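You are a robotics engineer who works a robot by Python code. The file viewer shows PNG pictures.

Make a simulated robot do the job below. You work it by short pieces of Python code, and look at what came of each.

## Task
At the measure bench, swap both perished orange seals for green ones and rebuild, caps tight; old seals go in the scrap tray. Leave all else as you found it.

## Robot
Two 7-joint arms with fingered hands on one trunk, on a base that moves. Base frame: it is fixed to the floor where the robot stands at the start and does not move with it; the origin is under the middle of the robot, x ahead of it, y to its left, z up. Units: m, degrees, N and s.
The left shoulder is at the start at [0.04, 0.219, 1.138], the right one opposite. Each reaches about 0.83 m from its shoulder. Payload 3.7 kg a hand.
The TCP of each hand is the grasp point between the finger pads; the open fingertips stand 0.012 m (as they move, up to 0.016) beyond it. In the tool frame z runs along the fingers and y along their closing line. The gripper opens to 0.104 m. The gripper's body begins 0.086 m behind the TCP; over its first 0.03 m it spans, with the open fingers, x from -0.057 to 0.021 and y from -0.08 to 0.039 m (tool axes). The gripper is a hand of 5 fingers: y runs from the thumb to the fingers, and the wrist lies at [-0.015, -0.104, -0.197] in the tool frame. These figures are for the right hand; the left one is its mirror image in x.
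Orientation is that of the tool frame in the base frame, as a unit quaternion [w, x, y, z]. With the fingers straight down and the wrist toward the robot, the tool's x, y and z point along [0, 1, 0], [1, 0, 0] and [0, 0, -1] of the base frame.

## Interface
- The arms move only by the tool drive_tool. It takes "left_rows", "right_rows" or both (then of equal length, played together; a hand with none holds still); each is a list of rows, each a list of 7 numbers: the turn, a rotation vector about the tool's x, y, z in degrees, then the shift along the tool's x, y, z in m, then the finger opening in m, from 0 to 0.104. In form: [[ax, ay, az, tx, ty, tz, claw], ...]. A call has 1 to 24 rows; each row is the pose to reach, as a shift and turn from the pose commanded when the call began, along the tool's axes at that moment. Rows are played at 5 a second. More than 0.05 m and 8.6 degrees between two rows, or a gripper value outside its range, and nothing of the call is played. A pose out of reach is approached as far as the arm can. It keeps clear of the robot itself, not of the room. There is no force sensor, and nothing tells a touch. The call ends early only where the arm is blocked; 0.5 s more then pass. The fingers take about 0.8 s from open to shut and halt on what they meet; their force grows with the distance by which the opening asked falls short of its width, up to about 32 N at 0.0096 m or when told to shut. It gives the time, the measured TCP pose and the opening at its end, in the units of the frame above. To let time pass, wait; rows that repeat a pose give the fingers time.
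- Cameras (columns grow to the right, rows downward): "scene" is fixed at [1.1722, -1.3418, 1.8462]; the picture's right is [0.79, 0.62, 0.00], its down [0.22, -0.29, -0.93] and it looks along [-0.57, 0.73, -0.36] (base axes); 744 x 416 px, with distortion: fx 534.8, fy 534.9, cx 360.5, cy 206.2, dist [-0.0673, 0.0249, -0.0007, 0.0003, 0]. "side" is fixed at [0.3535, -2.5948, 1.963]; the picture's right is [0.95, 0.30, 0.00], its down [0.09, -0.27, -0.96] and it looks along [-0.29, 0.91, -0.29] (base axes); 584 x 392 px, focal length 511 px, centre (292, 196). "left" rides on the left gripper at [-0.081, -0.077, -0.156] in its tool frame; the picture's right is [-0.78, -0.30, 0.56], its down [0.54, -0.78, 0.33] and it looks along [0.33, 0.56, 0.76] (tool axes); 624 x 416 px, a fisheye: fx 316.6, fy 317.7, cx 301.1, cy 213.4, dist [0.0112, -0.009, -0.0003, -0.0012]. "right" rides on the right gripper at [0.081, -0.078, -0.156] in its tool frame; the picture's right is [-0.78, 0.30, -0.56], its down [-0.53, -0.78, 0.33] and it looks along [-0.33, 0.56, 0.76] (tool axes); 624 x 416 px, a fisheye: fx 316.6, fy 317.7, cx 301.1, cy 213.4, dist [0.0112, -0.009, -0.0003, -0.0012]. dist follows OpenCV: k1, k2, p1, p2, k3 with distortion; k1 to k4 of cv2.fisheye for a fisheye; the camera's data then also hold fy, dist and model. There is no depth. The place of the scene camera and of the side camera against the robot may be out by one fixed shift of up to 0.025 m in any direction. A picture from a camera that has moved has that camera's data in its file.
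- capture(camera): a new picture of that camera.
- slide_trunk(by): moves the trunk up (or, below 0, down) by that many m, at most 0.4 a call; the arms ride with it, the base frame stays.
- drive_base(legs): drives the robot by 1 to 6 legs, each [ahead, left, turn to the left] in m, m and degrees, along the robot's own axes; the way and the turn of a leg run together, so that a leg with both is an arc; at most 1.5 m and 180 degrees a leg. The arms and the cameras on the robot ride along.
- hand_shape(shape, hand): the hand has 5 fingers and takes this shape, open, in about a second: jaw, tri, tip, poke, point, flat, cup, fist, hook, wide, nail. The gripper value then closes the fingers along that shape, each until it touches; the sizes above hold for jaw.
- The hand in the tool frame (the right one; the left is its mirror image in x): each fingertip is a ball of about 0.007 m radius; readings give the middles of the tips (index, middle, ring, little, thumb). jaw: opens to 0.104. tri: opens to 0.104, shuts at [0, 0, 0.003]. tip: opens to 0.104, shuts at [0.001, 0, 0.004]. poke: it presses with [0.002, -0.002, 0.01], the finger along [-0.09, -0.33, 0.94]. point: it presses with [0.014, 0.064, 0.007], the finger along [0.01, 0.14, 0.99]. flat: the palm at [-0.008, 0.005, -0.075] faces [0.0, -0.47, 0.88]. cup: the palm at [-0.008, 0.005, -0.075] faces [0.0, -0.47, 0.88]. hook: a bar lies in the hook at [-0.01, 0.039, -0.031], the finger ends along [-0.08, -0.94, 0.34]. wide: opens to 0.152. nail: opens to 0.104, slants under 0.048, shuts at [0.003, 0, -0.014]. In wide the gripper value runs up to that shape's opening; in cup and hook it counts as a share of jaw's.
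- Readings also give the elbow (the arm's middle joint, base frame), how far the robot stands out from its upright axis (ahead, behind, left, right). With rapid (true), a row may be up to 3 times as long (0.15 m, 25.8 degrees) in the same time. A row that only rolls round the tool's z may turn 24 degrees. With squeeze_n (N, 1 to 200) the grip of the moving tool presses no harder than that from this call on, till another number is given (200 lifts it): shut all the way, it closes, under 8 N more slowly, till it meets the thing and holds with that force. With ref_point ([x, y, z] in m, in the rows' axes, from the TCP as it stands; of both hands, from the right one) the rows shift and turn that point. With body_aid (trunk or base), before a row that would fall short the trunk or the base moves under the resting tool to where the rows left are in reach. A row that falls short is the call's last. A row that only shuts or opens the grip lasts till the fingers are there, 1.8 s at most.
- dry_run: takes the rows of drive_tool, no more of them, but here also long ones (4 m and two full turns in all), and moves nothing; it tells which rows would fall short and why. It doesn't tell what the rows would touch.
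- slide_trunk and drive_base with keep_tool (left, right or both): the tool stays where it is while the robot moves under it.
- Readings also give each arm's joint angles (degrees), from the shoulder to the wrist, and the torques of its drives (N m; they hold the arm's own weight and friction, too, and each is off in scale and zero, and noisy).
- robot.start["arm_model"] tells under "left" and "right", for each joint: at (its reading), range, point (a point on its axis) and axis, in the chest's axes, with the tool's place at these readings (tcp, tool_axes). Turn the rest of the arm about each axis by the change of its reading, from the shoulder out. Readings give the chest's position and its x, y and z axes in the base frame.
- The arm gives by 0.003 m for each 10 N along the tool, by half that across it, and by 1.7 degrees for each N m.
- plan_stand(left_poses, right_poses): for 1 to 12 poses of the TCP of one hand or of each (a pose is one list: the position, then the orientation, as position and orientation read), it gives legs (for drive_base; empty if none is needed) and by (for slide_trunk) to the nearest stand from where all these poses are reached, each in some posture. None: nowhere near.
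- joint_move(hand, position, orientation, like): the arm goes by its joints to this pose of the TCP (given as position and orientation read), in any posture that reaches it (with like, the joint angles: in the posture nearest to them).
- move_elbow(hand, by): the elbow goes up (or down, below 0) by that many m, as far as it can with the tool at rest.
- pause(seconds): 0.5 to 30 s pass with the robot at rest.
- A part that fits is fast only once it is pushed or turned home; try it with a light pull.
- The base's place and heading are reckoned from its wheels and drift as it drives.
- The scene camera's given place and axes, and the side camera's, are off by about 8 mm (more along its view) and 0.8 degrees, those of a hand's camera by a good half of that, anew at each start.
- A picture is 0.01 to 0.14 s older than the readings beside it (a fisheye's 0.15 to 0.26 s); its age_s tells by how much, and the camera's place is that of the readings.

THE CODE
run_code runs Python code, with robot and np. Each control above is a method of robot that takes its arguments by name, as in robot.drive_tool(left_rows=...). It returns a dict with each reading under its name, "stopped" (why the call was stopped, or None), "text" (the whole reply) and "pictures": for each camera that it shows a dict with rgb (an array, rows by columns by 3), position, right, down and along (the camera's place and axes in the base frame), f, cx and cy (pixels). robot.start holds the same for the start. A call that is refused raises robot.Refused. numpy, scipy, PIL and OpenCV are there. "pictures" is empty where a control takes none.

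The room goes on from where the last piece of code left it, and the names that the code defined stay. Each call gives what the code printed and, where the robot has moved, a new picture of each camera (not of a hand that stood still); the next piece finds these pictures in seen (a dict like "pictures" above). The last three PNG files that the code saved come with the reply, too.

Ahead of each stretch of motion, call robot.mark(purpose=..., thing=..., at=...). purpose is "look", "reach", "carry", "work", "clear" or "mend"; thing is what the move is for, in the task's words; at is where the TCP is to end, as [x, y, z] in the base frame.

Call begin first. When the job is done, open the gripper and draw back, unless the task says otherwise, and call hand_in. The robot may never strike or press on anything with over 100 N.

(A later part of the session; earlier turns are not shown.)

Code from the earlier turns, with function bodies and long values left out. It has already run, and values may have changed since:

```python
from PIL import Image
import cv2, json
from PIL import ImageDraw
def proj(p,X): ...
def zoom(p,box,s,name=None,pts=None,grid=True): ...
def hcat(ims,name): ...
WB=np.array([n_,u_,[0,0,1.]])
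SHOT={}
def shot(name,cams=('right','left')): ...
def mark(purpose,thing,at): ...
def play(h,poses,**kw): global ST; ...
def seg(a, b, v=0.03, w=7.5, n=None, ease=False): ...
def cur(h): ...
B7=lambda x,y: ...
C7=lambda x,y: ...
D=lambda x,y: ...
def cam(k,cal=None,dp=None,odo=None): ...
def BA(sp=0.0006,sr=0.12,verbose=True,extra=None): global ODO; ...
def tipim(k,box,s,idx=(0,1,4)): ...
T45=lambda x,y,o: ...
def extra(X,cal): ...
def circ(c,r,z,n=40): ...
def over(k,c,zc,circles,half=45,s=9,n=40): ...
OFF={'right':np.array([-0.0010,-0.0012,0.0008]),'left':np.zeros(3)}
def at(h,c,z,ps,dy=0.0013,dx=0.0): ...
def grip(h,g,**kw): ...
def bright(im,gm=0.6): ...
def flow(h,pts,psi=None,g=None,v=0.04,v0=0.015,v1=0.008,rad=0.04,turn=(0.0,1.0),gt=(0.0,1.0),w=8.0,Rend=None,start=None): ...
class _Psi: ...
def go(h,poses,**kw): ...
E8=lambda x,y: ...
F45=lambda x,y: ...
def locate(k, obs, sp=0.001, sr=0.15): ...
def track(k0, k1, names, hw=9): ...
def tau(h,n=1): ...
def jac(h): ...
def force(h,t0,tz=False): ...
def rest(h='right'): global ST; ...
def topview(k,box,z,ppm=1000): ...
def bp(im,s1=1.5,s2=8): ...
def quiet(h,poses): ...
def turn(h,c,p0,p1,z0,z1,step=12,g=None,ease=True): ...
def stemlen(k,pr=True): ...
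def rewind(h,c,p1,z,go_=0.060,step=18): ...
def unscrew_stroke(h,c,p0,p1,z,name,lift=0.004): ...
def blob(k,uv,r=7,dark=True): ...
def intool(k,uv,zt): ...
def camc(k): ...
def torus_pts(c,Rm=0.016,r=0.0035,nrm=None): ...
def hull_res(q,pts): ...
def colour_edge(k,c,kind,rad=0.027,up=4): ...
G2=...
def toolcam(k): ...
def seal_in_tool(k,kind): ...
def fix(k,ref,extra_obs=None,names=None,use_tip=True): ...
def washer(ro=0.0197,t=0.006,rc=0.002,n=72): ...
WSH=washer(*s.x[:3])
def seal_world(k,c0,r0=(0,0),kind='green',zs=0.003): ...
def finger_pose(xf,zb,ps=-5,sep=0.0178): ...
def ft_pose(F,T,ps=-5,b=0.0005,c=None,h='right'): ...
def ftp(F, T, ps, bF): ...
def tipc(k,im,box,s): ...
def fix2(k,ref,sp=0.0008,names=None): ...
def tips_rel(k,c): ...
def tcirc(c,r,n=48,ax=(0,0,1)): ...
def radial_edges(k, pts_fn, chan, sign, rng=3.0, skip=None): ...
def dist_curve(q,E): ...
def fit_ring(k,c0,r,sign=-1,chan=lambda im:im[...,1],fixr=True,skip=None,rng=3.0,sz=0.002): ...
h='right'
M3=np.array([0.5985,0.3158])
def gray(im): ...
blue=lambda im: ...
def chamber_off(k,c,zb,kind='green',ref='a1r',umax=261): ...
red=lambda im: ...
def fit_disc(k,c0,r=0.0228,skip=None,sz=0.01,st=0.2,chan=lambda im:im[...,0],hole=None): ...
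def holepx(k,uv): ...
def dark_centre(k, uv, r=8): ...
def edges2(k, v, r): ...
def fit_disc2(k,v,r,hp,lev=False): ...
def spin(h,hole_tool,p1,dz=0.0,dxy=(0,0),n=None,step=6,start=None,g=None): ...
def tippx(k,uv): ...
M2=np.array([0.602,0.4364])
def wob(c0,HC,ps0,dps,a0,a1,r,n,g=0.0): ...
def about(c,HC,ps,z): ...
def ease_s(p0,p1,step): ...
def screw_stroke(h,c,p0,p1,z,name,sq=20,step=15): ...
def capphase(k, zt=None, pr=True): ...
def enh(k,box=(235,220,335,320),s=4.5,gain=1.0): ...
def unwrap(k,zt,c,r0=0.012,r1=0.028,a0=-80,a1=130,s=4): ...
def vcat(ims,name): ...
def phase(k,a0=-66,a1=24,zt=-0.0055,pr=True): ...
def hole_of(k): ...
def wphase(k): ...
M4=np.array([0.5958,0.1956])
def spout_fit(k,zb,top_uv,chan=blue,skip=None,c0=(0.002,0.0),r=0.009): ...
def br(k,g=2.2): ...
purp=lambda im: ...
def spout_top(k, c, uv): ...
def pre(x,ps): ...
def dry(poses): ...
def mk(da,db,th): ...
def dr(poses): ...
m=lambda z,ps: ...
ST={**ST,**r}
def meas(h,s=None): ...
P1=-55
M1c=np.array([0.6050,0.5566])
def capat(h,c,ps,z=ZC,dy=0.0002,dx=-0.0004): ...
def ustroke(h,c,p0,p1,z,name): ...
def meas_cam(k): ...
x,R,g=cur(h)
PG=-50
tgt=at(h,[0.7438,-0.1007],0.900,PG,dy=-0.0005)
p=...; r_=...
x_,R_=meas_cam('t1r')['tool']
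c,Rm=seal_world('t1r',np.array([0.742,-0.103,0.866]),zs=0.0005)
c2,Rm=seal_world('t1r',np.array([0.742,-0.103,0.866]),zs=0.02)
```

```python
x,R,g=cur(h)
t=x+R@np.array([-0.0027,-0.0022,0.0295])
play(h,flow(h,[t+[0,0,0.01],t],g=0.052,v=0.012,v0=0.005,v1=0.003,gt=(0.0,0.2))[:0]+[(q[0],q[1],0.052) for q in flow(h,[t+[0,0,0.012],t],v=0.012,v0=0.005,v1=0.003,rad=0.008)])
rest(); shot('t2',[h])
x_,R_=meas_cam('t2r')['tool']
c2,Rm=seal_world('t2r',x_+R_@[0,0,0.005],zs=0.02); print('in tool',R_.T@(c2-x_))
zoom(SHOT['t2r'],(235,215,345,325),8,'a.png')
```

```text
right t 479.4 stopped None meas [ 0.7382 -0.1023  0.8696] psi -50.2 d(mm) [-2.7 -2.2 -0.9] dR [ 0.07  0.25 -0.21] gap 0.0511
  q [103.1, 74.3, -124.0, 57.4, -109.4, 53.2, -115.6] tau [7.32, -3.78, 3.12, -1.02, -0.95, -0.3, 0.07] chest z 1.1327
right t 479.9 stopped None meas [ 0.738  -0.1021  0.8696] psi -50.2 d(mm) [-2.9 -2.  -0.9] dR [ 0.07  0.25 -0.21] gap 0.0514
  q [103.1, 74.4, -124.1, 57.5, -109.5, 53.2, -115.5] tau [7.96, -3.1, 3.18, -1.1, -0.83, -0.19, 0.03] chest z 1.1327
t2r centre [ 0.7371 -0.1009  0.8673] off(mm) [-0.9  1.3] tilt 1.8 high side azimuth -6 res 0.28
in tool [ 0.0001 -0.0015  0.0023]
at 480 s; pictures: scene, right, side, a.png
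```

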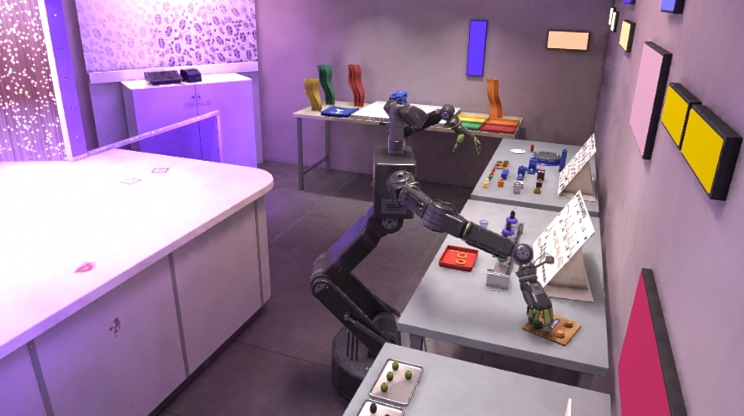

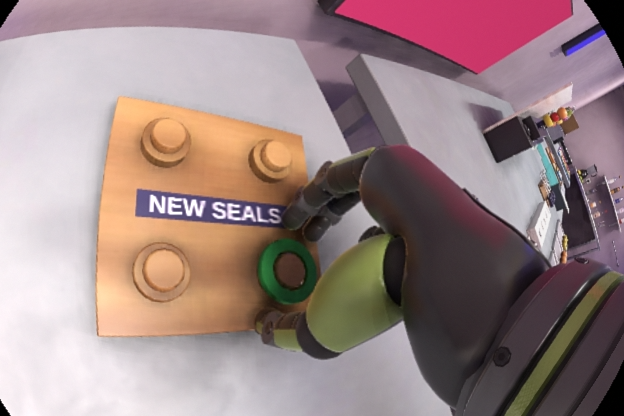

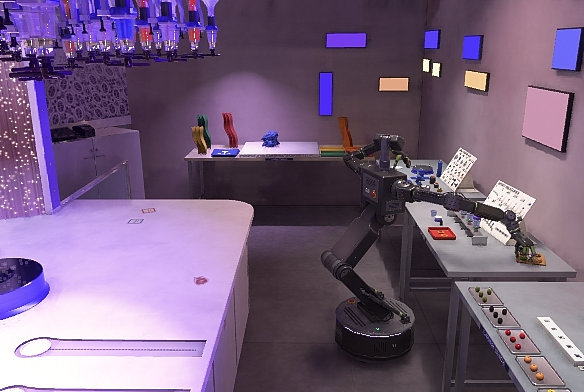

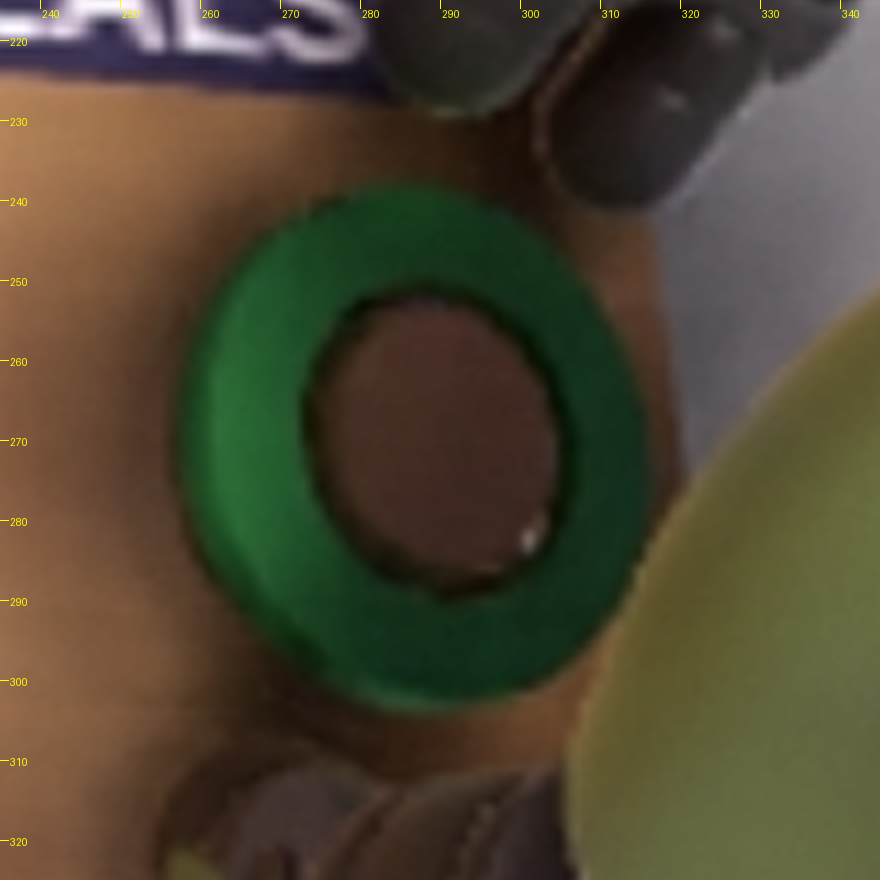

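```python
x,R,g=cur(h); t=x+R@np.array([0,-0.0008,-0.0010])
play(h,[(t,R,0.046),(t,R,0.0)],squeeze_n=15); print(ST['right_fingertips']); shot('t3',[h])
mark('carry','green seal',np.r_[M1c,0.934])
play(h,flow(h,[t+[0,0,0.018]],v=0.006,v0=0.003,v1=0.005)); shot('t4',[h])
hcat([zoom(SHOT[k],(235,215,345,325),7) for k in ['t3r','t4r']],'a.png')
```

```text
right t 481.4 stopped None meas [ 0.7383 -0.1017  0.8701] psi -50.2 d(mm) [-2.1 -2.2 -1.4] dR [ 0.07  0.25 -0.21] gap 0.0347
  q [103.4, 74.6, -124.0, 58.1, -109.9, 53.6, -115.2] tau [7.75, -4.21, 3.32, -1.34, -0.86, -0.23, 0.03] chest z 1.1327
[[0.0087, 0.0246, 0.0043], [-0.0096, 0.0249, 0.0036], [-0.0253, -0.0069, -0.0609], [-0.0362, -0.0069, -0.067], [-0.001, -0.0208, 0.0018]]
right t 482.5 stopped None meas [ 0.7375 -0.1007  0.8909] psi -50.2 d(mm) [-3.  -1.2  1.4] dR [ 0.07  0.25 -0.21] gap 0.0344
  q [106.2, 75.5, -122.8, 59.1, -110.9, 56.7, -116.7] tau [7.75, -5.42, 3.57, -1.19, -0.74, -0.17, -0.02] chest z 1.1327
at 483 s; pictures: scene, right, side, a.png
```

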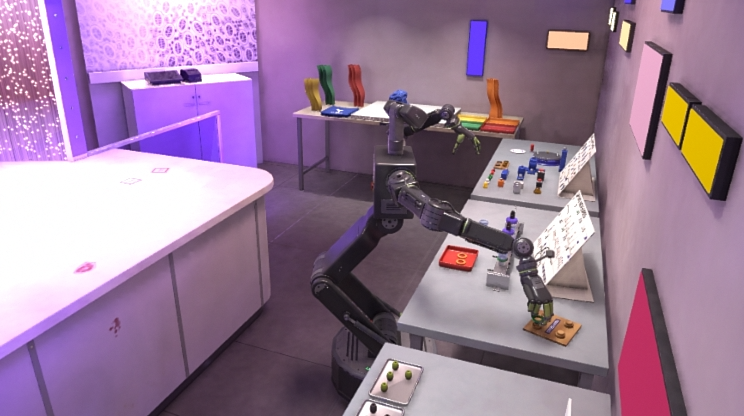

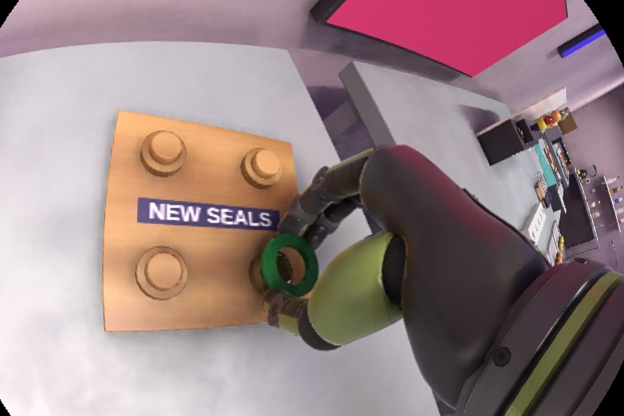

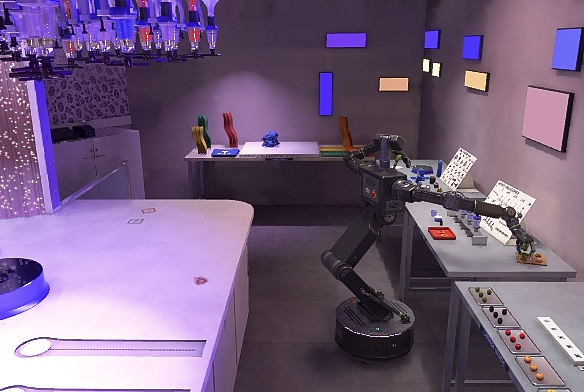

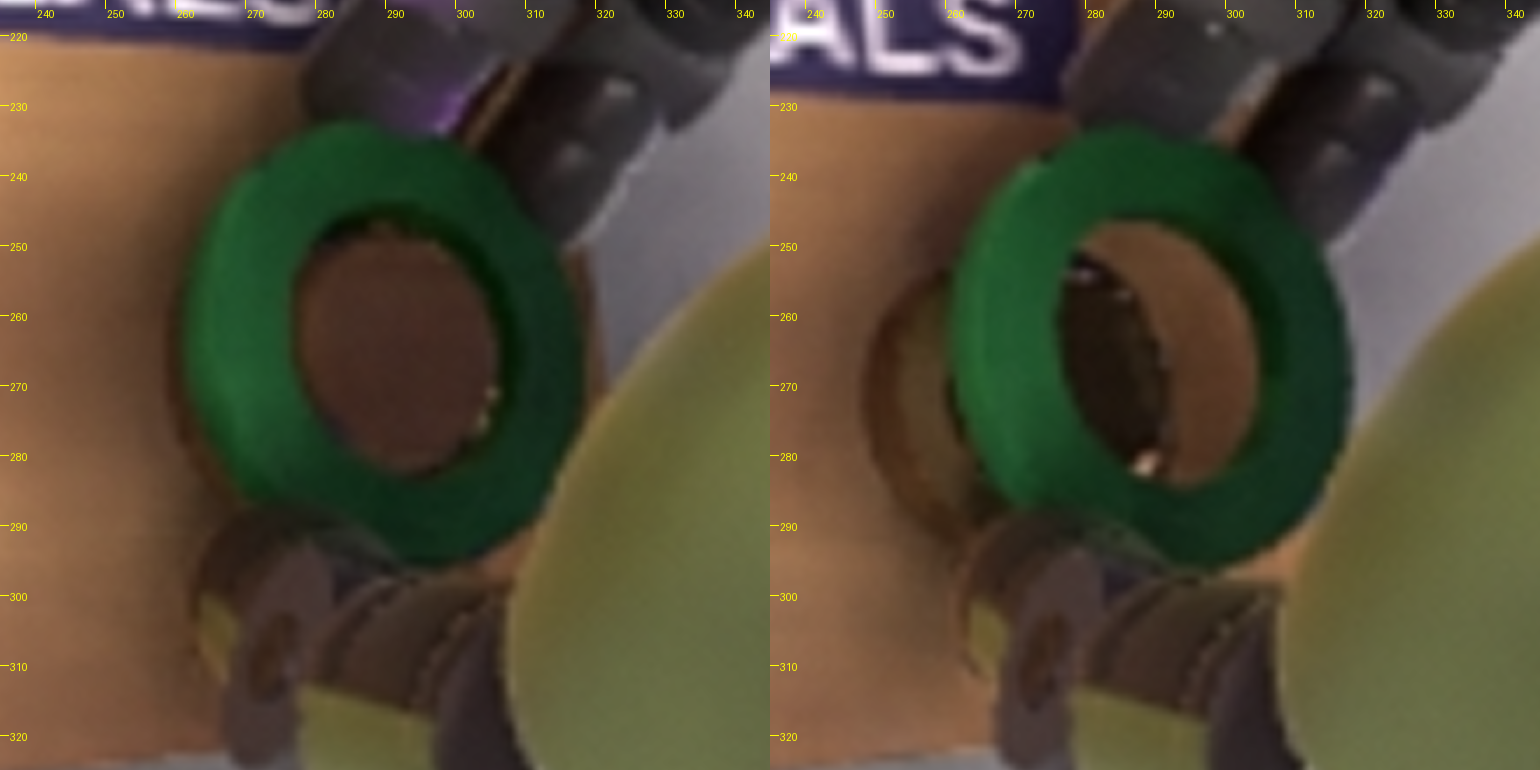

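```python
print('WSH r',np.unique(np.hypot(WSH[:,0],WSH[:,1]).round(5)),'z',np.unique(WSH[:,2].round(5)))
def green_edges(k,up=5,box=(245,222,330,312),thr=0.10):
    im=np.asarray(zoom(SHOT[k],box,up,grid=False)).astype(float)+2
    s=(im[...,1]-np.maximum(im[...,0],im[...,2]))/(im[...,1]+np.maximum(im[...,0],im[...,2]))
    m=(s>thr).astype(np.uint8); cs,hier=cv2.findContours(m,cv2.RETR_CCOMP,cv2.CHAIN_APPROX_NONE)
    return [(c[:,0]/up+box[:2],hi[3]>=0) for c,hi in zip(cs,hier[0]) if len(c)>60]
x_,R_=meas_cam('t4r')['tool']; c4,Rm=seal_world('t4r',x_+R_@[0,0.002,0.0035],zs=0.001); HG=R_.T@(c4-x_); print('in tool',HG)
x,R,g=cur(h)
OFF[h]=np.array([-0.0006,-0.0007,0.0003])
tgt=at(h,M1c,0.9485,P1,dy=HG[1]-0.001,dx=HG[0])
p1=flow(h,[[x[0],x[1],0.97],[0.645,0.10,1.078],[0.612,0.45,1.078],[tgt[0],tgt[1],1.06],[tgt[0],tgt[1],1.026]],psi=P1,v=0.047,v0=0.008,v1=0.006,rad=0.05)
p2=flow(h,[tgt],v=0.02,v0=0.008,v1=0.003,start=p1[-1])
print([q[0].round(3).tolist() for q in p1])
for c in (M4,M3,M2): print([ (round(float(np.linalg.norm(q[0][:2]-c)),3),round(float(q[0][2]),3)) for q in p1 if np.linalg.norm(q[0][:2]-c)<0.09])
print(quiet(h,p1+p2))
```

```text
WSH r [0.0165 0.0179 0.019  0.0193] z [-0.0036 -0.0032 -0.0021 -0.0007  0.0007  0.0021  0.0032  0.0036]
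t4r centre [ 0.7391 -0.1036  0.8872] off(mm) [ 0.4 -1.3] tilt 2.6 high side azimuth -17 res 0.53
in tool [-0.0006  0.0033  0.0036]
[[0.74, -0.1, 0.902], [0.74, -0.099, 0.922], [0.738, -0.095, 0.949], [0.73, -0.077, 0.978], [0.714, -0.044, 1.0], [0.696, -0.006, 1.02], [0.678, 0.031, 1.041], [0.66, 0.069, 1.061], [0.647, 0.11, 1.074], [0.64, 0.156, 1.078], [0.635, 0.202, 1.078], [0.631, 0.248, 1.078], [0.627, 0.294, 1.078], [0.622, 0.34, 1.078], [0.618, 0.385, 1.078], [0.614, 0.427, 1.077], [0.611, 0.463, 1.075], [0.609, 0.495, 1.071], [0.607, 0.521, 1.066], [0.606, 0.542, 1.057], [0.605, 0.554, 1.045], [0.605, 0.559, 1.034], [0.605, 0.559, 1.026]]
[(0.059, 1.078), (0.04, 1.078), (0.063, 1.078)]
[(0.075, 1.078), (0.036, 1.078), (0.034, 1.078), (0.072, 1.078)]
[(0.054, 1.078), (0.016, 1.077), (0.028, 1.075), (0.059, 1.071), (0.085, 1.066)]
True
at 483 s; pictures: scene, side
```

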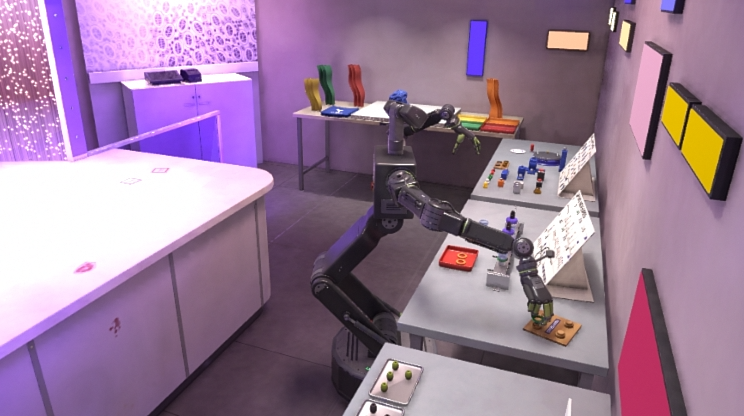

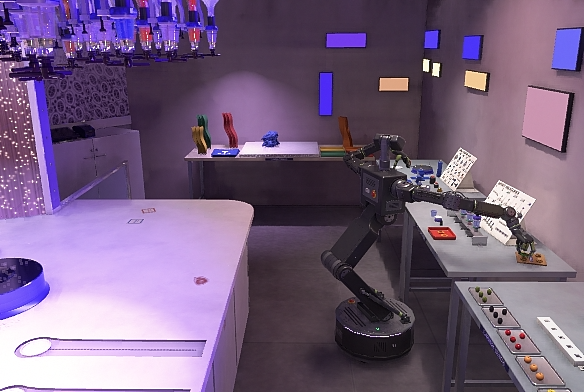

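```python
play(h,p1); shot('u0',[h])
x_,R_=meas_cam('u0r')['tool']; c4,Rm=seal_world('u0r',x_+R_@HG,zs=0.001); print('in tool',R_.T@(c4-x_),'world',c4)
if np.linalg.norm(c4[:2]-M1c)<0.005 and ST['right_finger_gap']>0.024:
    play(h,p2); rest(); shot('u1',[h]); x_,R_=fix2('u1r','s4r'); print(ST['right_fingertips'])
    hcat([zoom(br(k,1.5),(235,220,335,320),8) for k in ['u1r','s4r']],'a.png')
```

```text
right t 488.3 stopped None meas [0.6037 0.5596 1.0264] psi -54.9 d(mm) [-1.1  0.2  0.4] dR [-0.36  0.06  0.12] gap 0.0344
  q [119.4, -0.8, -119.2, 69.4, -78.8, 101.6, -48.6] tau [13.87, 3.52, 2.41, -2.29, -0.9, 0.48, 0.08] chest z 1.133
u0r centre [0.6053 0.5565 1.023 ] off(mm) [ 0.2 -0.1] tilt 2.4 high side azimuth 93 res 0.54
in tool [-0.0005  0.0034  0.0035] world [0.6053 0.5565 1.023 ]
right t 489.9 stopped None meas [0.6042 0.5594 0.9479] psi -54.9 d(mm) [-0.5 -0.1 -0.3] dR [-0.36  0.06  0.12] gap 0.0325
  q [112.1, -1.2, -122.2, 72.2, -82.6, 95.9, -42.5] tau [13.74, 3.05, 2.36, -1.81, -0.98, 0.52, 0.07] chest z 1.1329
right t 490.4 stopped None meas [0.6044 0.559  0.9479] psi -54.9 d(mm) [-0.3 -0.5 -0.3] dR [-0.36  0.06  0.12] gap 0.0325
  q [112.2, -1.1, -122.2, 72.3, -82.6, 95.8, -42.5] tau [13.76, 2.81, 2.6, -2.1, -0.81, 0.62, 0.02] chest z 1.1329
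u1r 10 true [0.6049 0.5593 0.9476] true-cmd [ 0.1 -0.2 -0.6]
[[0.0089, 0.0248, 0.0041], [-0.0087, 0.0248, 0.003], [-0.0248, -0.0043, -0.0652], [-0.0372, -0.0064, -0.0707], [-0.001, -0.0208, 0.0018]]
at 490 s; pictures: scene, right, side, a.png
```

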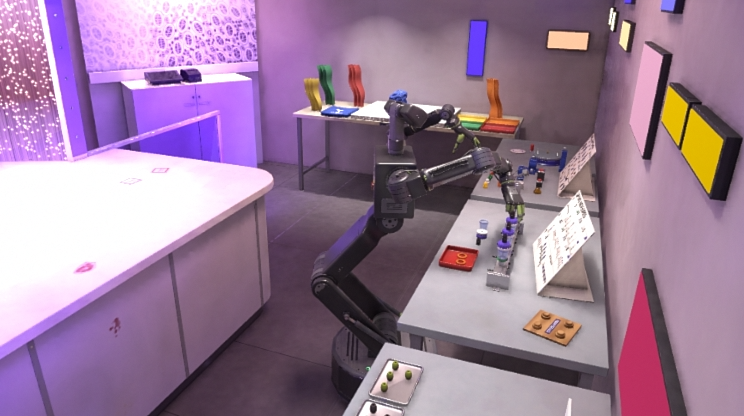

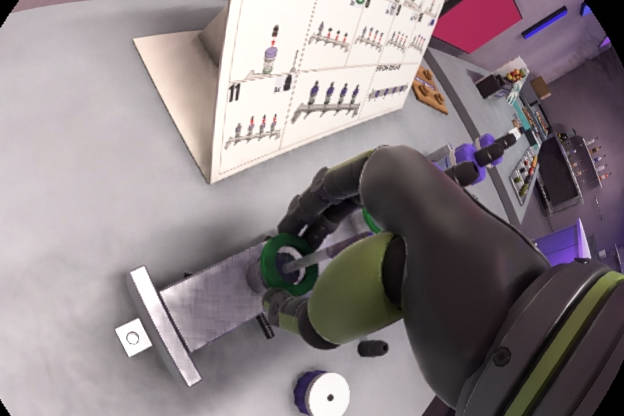

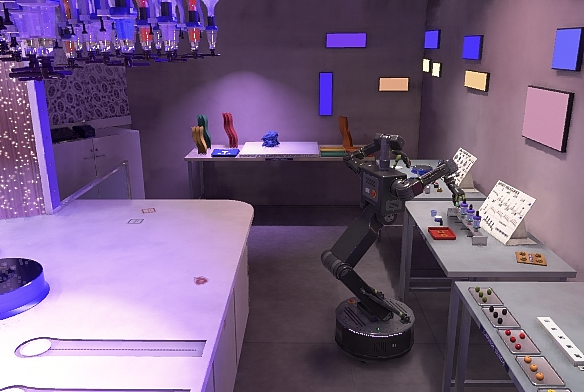

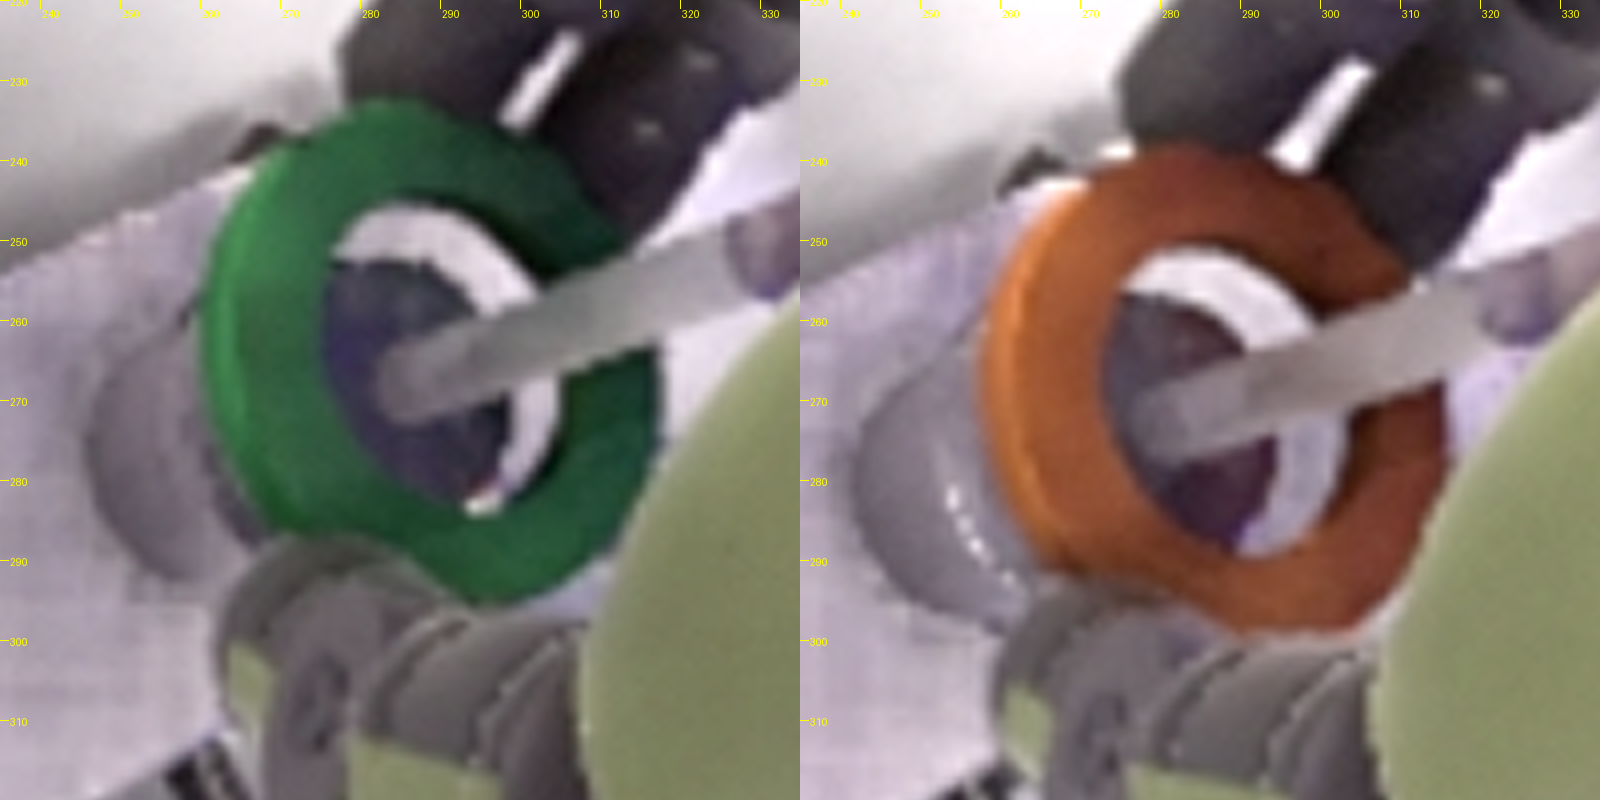

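```python
gch=lambda im:(im[...,1]-im[...,0])*3
v,E=fit_ring('t2r',[0,-0.0015,-0.0008],0.012,sign=+1,chan=lambda im:im[...,1]*3,fixr=False,sz=0.00001,rng=2.5)
for k in ['s2r','s3r']:
    x_,R_=cam(k)['tool']; c0=R_.T@(np.r_[M1c,0.937]-x_)
    v,E=fit_ring(k,c0,0.0113,sign=-1,chan=lambda im:im[...,2]-im[...,0]*0.6,fixr=False,sz=0.00001,rng=2.5,skip=lambda q:q[0]<287 or (q[0]>300 and 250<q[1]<270)); print('  boss',x_+R_@v[:3])
def seal_vs_boss(k,zb,Ri=0.0122,Rb=0.0115,c0=(-0.0005,0.003),show=True,stemv=(254,268),ref='s4r',rng=2.5):
    x_,R_=fix2(k,ref) if ref else cam(k)['tool']
    lum=lambda im:im[...,0]+im[...,2]
    def onstem(q): return abs((q[1]-268)+0.36*(q[0]-286))<7.5 and q[0]>284
    cb=R_.T@(np.r_[M1c,0.937]-x_); pc=proj(toolcam(k),np.r_[c0,zb]); pb=proj(toolcam(k),cb)
    far=lambda q,p:(q[0]-p[0])*0.94-(q[1]-p[1])*0.33>-1.0
    vs,Es=fit_ring(k,np.r_[c0,zb],Ri,sign=-1,chan=lum,fixr=True,sz=0.00001,rng=rng,skip=lambda q:onstem(q) or not far(q,pc))
    vb,Eb=fit_ring(k,cb,Rb,sign=+1,chan=lum,fixr=True,sz=0.00001,rng=rng,skip=lambda q:onstem(q) or not far(q,pb))
    s,b=x_+R_@vs[:3],x_+R_@vb[:3]; print('  bore',s,'boss',b,'bore-boss mm',((s-b)*1000).round(2),'in tool',(R_.T@(s-b)*1000).round(2))
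    im=zoom(br(k,1.4),(262,236,316,292),14,pts=np.r_[tcirc(vs[:3],Ri,40),tcirc(vb[:3],Rb,40)]); d=ImageDraw.Draw(im)
    for e in np.r_[Es,Eb]: d.ellipse([(e[0]-262)*14-2,(e[1]-236)*14-2,(e[0]-262)*14+2,(e[1]-236)*14+2],fill='red')
    return s,b,im
s,b,im=seal_vs_boss('u1r',0.0070); s2,b2,im2=seal_vs_boss('s4r',0.0088,c0=(-0.001,0),ref=None)
hcat([im,im2],'a.png')
```

```text
t2r ring [ 0.25 -1.77 -0.8  11.84] n 72 res 0.17
s2r ring [-1.08  0.97 -1.66 11.26] n 32 res 0.25
  boss [0.6046 0.5561 0.937 ]
s3r ring [-0.   -0.95 -3.8  11.69] n 28 res 0.23
  boss [0.6049 0.5572 0.937 ]
u1r 10 true [0.6049 0.5593 0.9476] true-cmd [ 0.1 -0.2 -0.6]
u1r ring [-1.09  3.94  7.   12.2 ] n 30 res 0.19
u1r ring [-0.68  1.52 10.66 11.5 ] n 25 res 0.54
  bore [0.6063 0.5554 0.9407] boss [0.6052 0.5576 0.937 ] bore-boss mm [ 1.06 -2.2   3.67] in tool [-0.41  2.42 -3.66]
s4r ring [-2.17  0.93  8.8  12.2 ] n 32 res 0.27
s4r ring [-0.33 -1.4  13.55 11.5 ] n 27 res 0.30
  bore [0.6045 0.5545 0.9418] boss [0.6046 0.5574 0.937 ] bore-boss mm [-0.17 -2.95  4.76] in tool [-1.84  2.33 -4.75]
at 490 s; pictures: a.png
```

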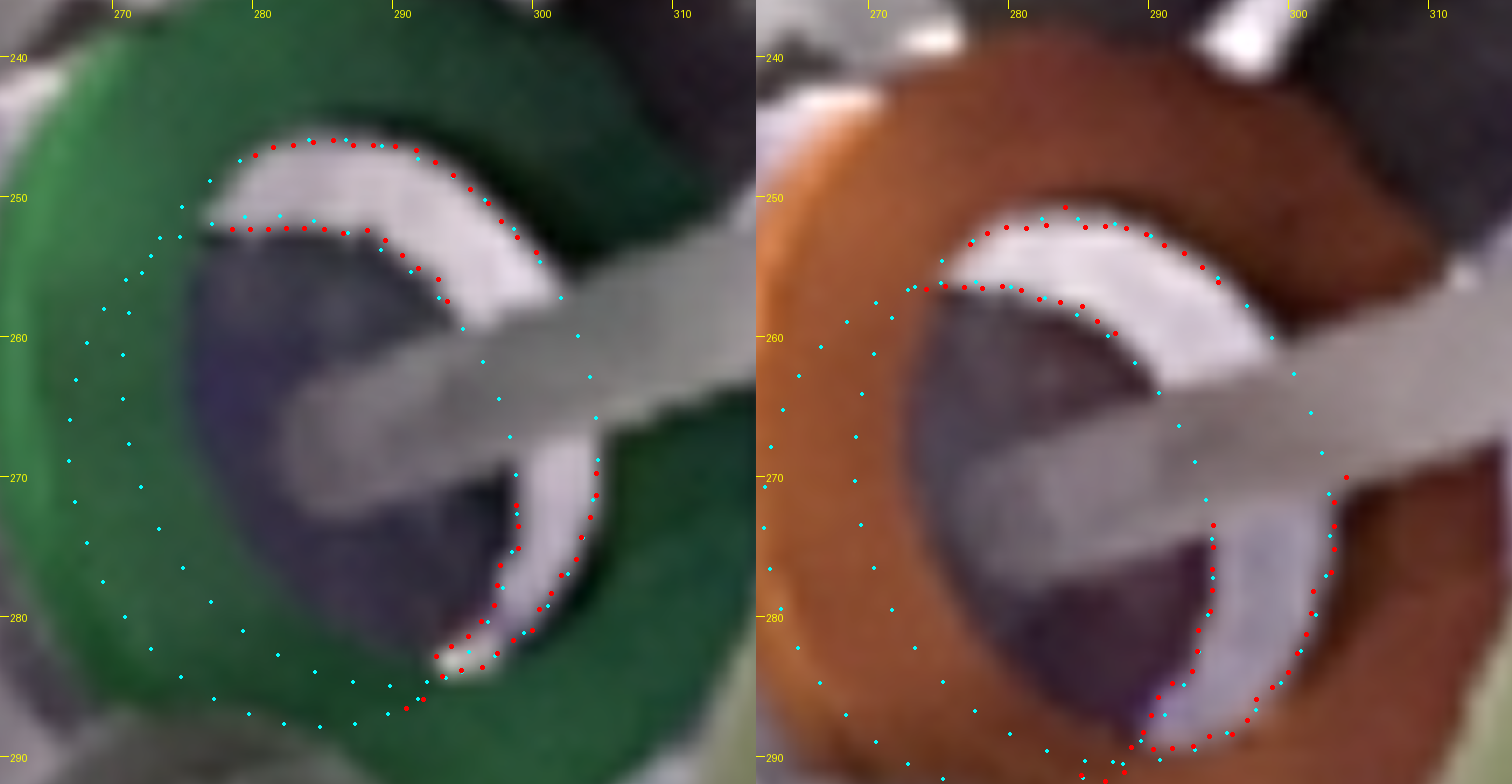

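```python
x,R,g=cur(h); t0=tau(h)
t=x+R@np.array([-0.0015,-0.0005,0.0022])
play(h,seg((x,R,g),(t,R,g),n=2)); rest(); shot('u2',[h])
s,b,im=seal_vs_boss('u2r',0.0070); im.save('a.png')
def comps(k,s,b):
    R_=cam(k)['tool'][1]; d=R_.T@(s-b); print('  perp %.2f along %.2f (ref orange: 0.41, 2.93)'%(1000*(d[0]*0.69+d[1]*0.72),1000*(-d[0]*0.72+d[1]*0.69)))
comps('u2r',s,b)
```

```text
right t 491.1 stopped None meas [0.6019 0.5589 0.9462] psi -54.9 d(mm) [-1.4 -0.2  0.2] dR [-0.36  0.06  0.12] gap 0.0325
  q [112.1, -1.1, -122.3, 72.9, -82.7, 95.7, -42.0] tau [13.96, 2.99, 2.73, -1.83, -0.72, 0.69, 0.07] chest z 1.1329
right t 491.6 stopped None meas [0.602  0.5588 0.9465] psi -54.9 d(mm) [-1.3 -0.2  0.5] dR [-0.36  0.06  0.12] gap 0.0325
  q [112.1, -1.0, -122.2, 72.9, -82.6, 95.7, -42.0] tau [13.76, 2.6, 2.6, -2.11, -0.82, 0.61, 0.02] chest z 1.1329
u2r 9 true [0.6026 0.5593 0.9461] true-cmd [-0.7  0.3  0.1]
u2r ring [-1.    3.96  7.   12.2 ] n 30 res 0.18
u2r ring [ 1.21  2.74  9.07 11.5 ] n 24 res 0.66
  bore [0.604  0.5555 0.9391] boss [0.6052 0.5577 0.937 ] bore-boss mm [-1.1  -2.26  2.09] in tool [-2.21  1.22 -2.07]
  perp -0.65 along 2.43 (ref orange: 0.41, 2.93)
at 492 s; pictures: scene, side, a.png
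```

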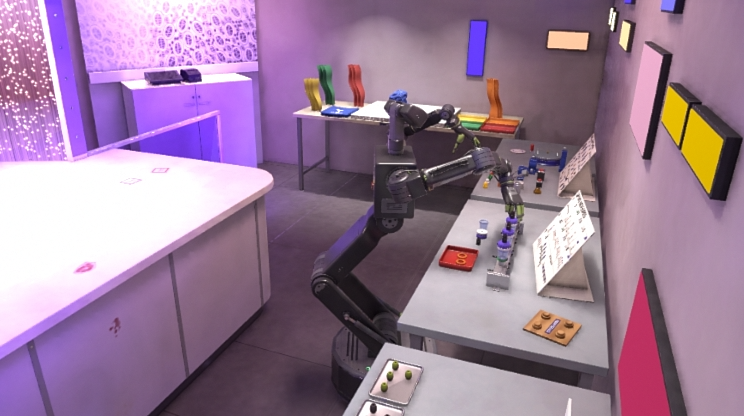

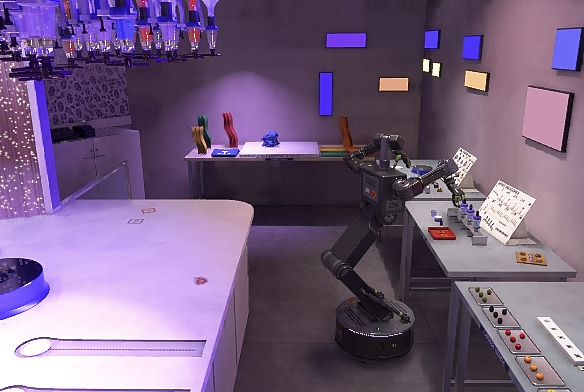

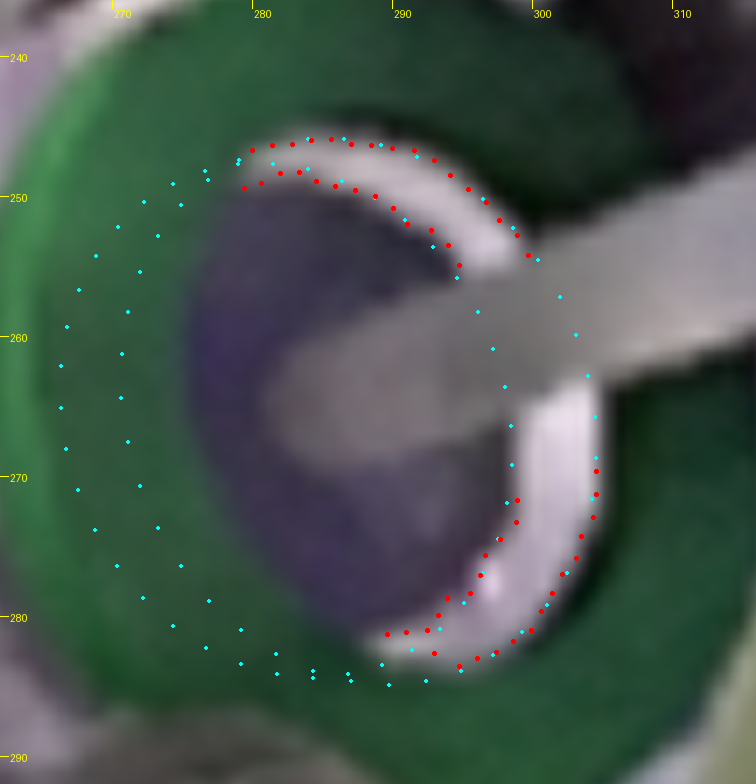

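```python
x,R,g=cur(h)
t=x+[0.00035,-0.0002,-0.0015]
play(h,seg((x,R,g),(t,R,g),n=2)); rest(); shot('u3',[h])
s,b,im=seal_vs_boss('u3r',0.0070,c0=(-0.001,0.004),rng=2.0); comps('u3r',s,b); print(force(h,t0))
hcat([im,zoom(br('u3r',1.4),(245,222,330,305),9)],'a.png')
```

```text
right t 492.2 stopped None meas [0.6031 0.5573 0.9438] psi -54.9 d(mm) [-0.6 -1.5 -0.7] dR [-0.36  0.06  0.12] gap 0.0325
  q [111.9, -0.9, -122.4, 73.0, -82.8, 95.5, -41.9] tau [13.41, 3.01, 2.57, -1.85, -0.89, 0.54, 0.07] chest z 1.1329
right t 492.7 stopped None meas [0.603  0.5572 0.9437] psi -54.9 d(mm) [-0.6 -1.6 -0.8] dR [-0.36  0.06  0.12] gap 0.0325
  q [111.9, -0.9, -122.4, 73.0, -82.8, 95.5, -41.9] tau [13.69, 2.68, 2.6, -2.02, -0.83, 0.61, 0.03] chest z 1.1329
u3r 10 true [0.6036 0.5577 0.9434] true-cmd [ 0.  -1.1 -1.1]
u3r ring [-1.04  3.98  7.   12.2 ] n 28 res 0.19
u3r ring [ 0.94  1.49  6.41 11.5 ] n 25 res 0.70
  bore [0.6051 0.5538 0.9364] boss [0.6053 0.557  0.937 ] bore-boss mm [-0.18 -3.18 -0.58] in tool [-1.98  2.49  0.59]
  perp 0.43 along 3.14 (ref orange: 0.41, 2.93)
[ 0.01 -0.06  0.14]
at 493 s; pictures: scene, side, a.png
```

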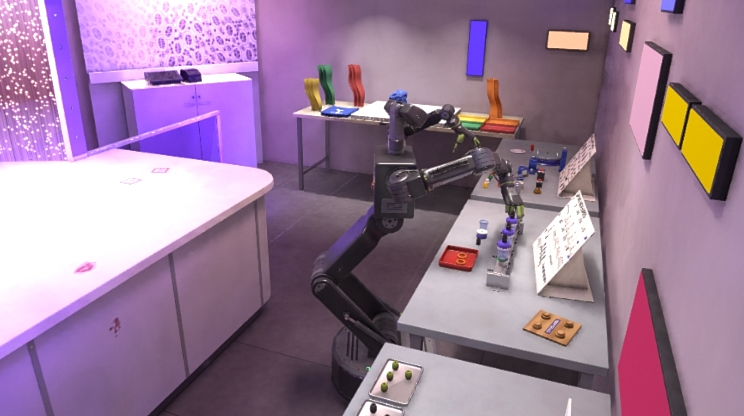

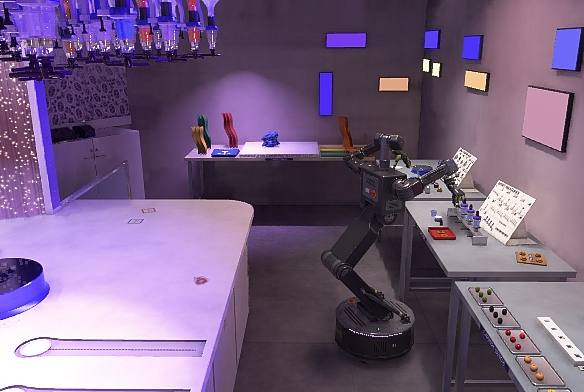

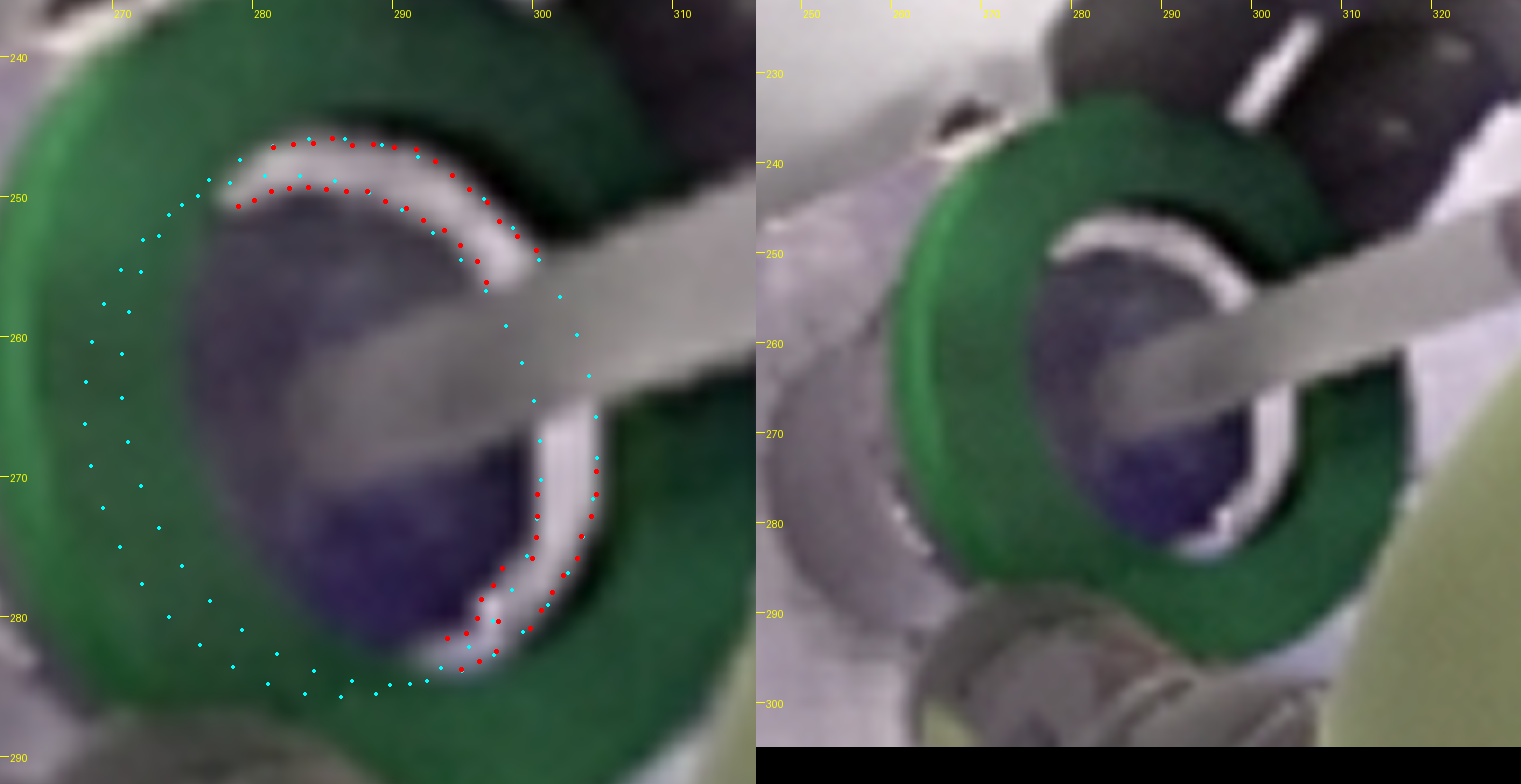

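```python
x,R,g=cur(h)
t=x+[-0.0001,0.0,-0.0025]
play(h,seg((x,R,g),(t,R,g),n=3)); rest(); shot('u4',[h]); fix2('u4r','s4r'); print(force(h,t0))
hcat([zoom(br(k,1.4),(245,222,330,305),9) for k in ('u3r','u4r')],'a.png')
```

```text
right t 493.8 stopped None meas [0.602  0.5568 0.9424] psi -54.9 d(mm) [-1.5 -2.   0.4] dR [-0.26  0.19  0.12] gap 0.0325
  q [111.8, -0.8, -122.5, 73.2, -82.9, 95.3, -41.6] tau [13.83, 3.4, 2.34, -2.04, -0.88, 0.76, 0.01] chest z 1.1329
right t 494.3 stopped None meas [0.6022 0.5568 0.9425] psi -54.9 d(mm) [-1.3 -2.1  0.5] dR [-0.36  0.06  0.12] gap 0.032
  q [111.8, -0.8, -122.5, 73.2, -82.9, 95.3, -41.7] tau [13.58, 3.41, 2.3, -2.0, -0.94, 0.85, 0.03] chest z 1.1329
u4r 4 true [0.6031 0.5576 0.9419] true-cmd [-0.4 -1.2 -0.1]
[-0.25  1.09  0.07]
at 494 s; pictures: scene, side, a.png
```

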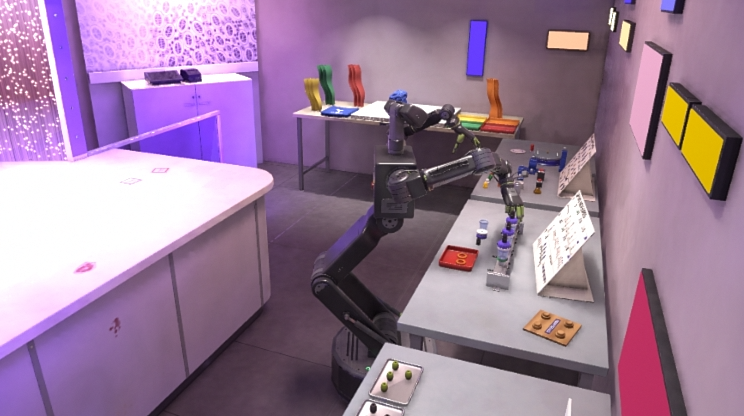

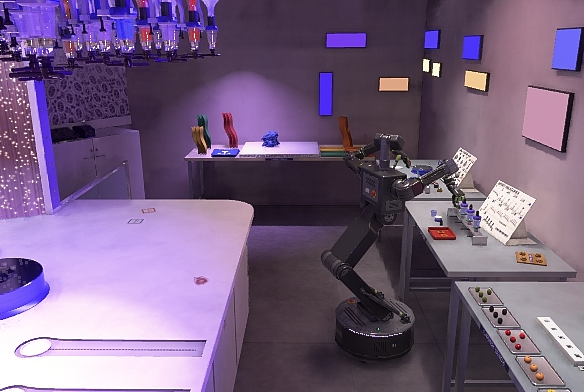

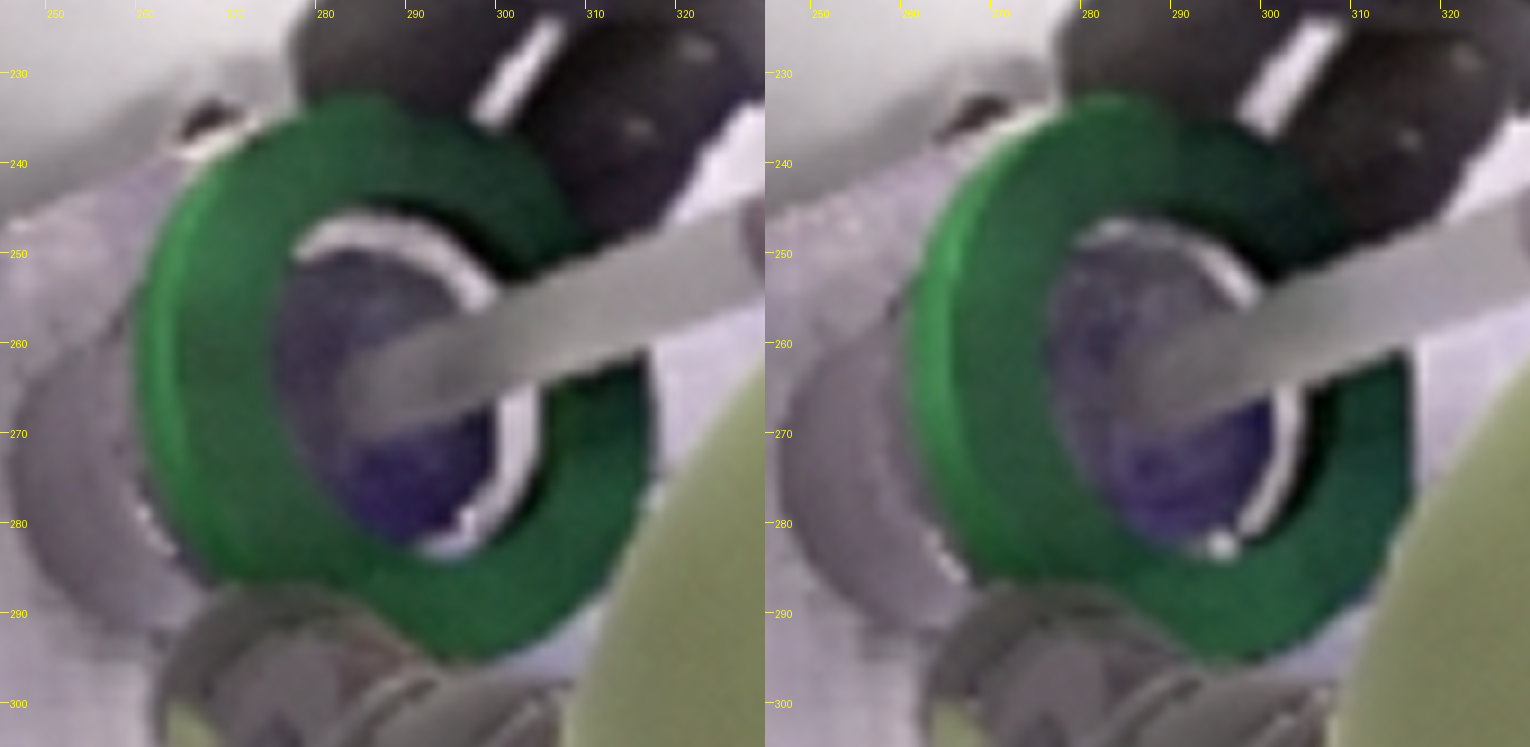

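```python
x,R,g=cur(h)
t=x+[0.0002,0.0007,0.0]
play(h,seg((x,R,g),(t,R,g),n=2)); rest(); shot('u5',[h]); fix2('u5r','u3r'); print(force(h,t0))
hcat([zoom(br(k,1.4),(245,222,330,305),9) for k in ('u4r','u5r')],'a.png')
```

```text
right t 495.1 stopped None meas [0.6038 0.5573 0.9432] psi -54.9 d(mm) [ 0.1 -2.2  1.2] dR [-0.36  0.06  0.12] gap 0.0321
  q [111.7, -1.0, -122.5, 72.8, -82.9, 95.4, -41.9] tau [14.0, 2.88, 2.54, -1.82, -0.88, 0.56, 0.07] chest z 1.1329
right t 495.6 stopped None meas [0.6038 0.5573 0.9433] psi -54.9 d(mm) [ 0.1 -2.2  1.3] dR [-0.36  0.06  0.12] gap 0.0321
  q [111.7, -1.0, -122.5, 72.8, -82.9, 95.4, -41.8] tau [13.79, 2.79, 2.47, -2.02, -0.84, 0.63, 0.03] chest z 1.1329
u5r 8 true [0.6039 0.5581 0.9422] true-cmd [ 0.2 -1.4  0.2]
[-0.13  0.14  0.17]
at 496 s; pictures: scene, side, a.png
```

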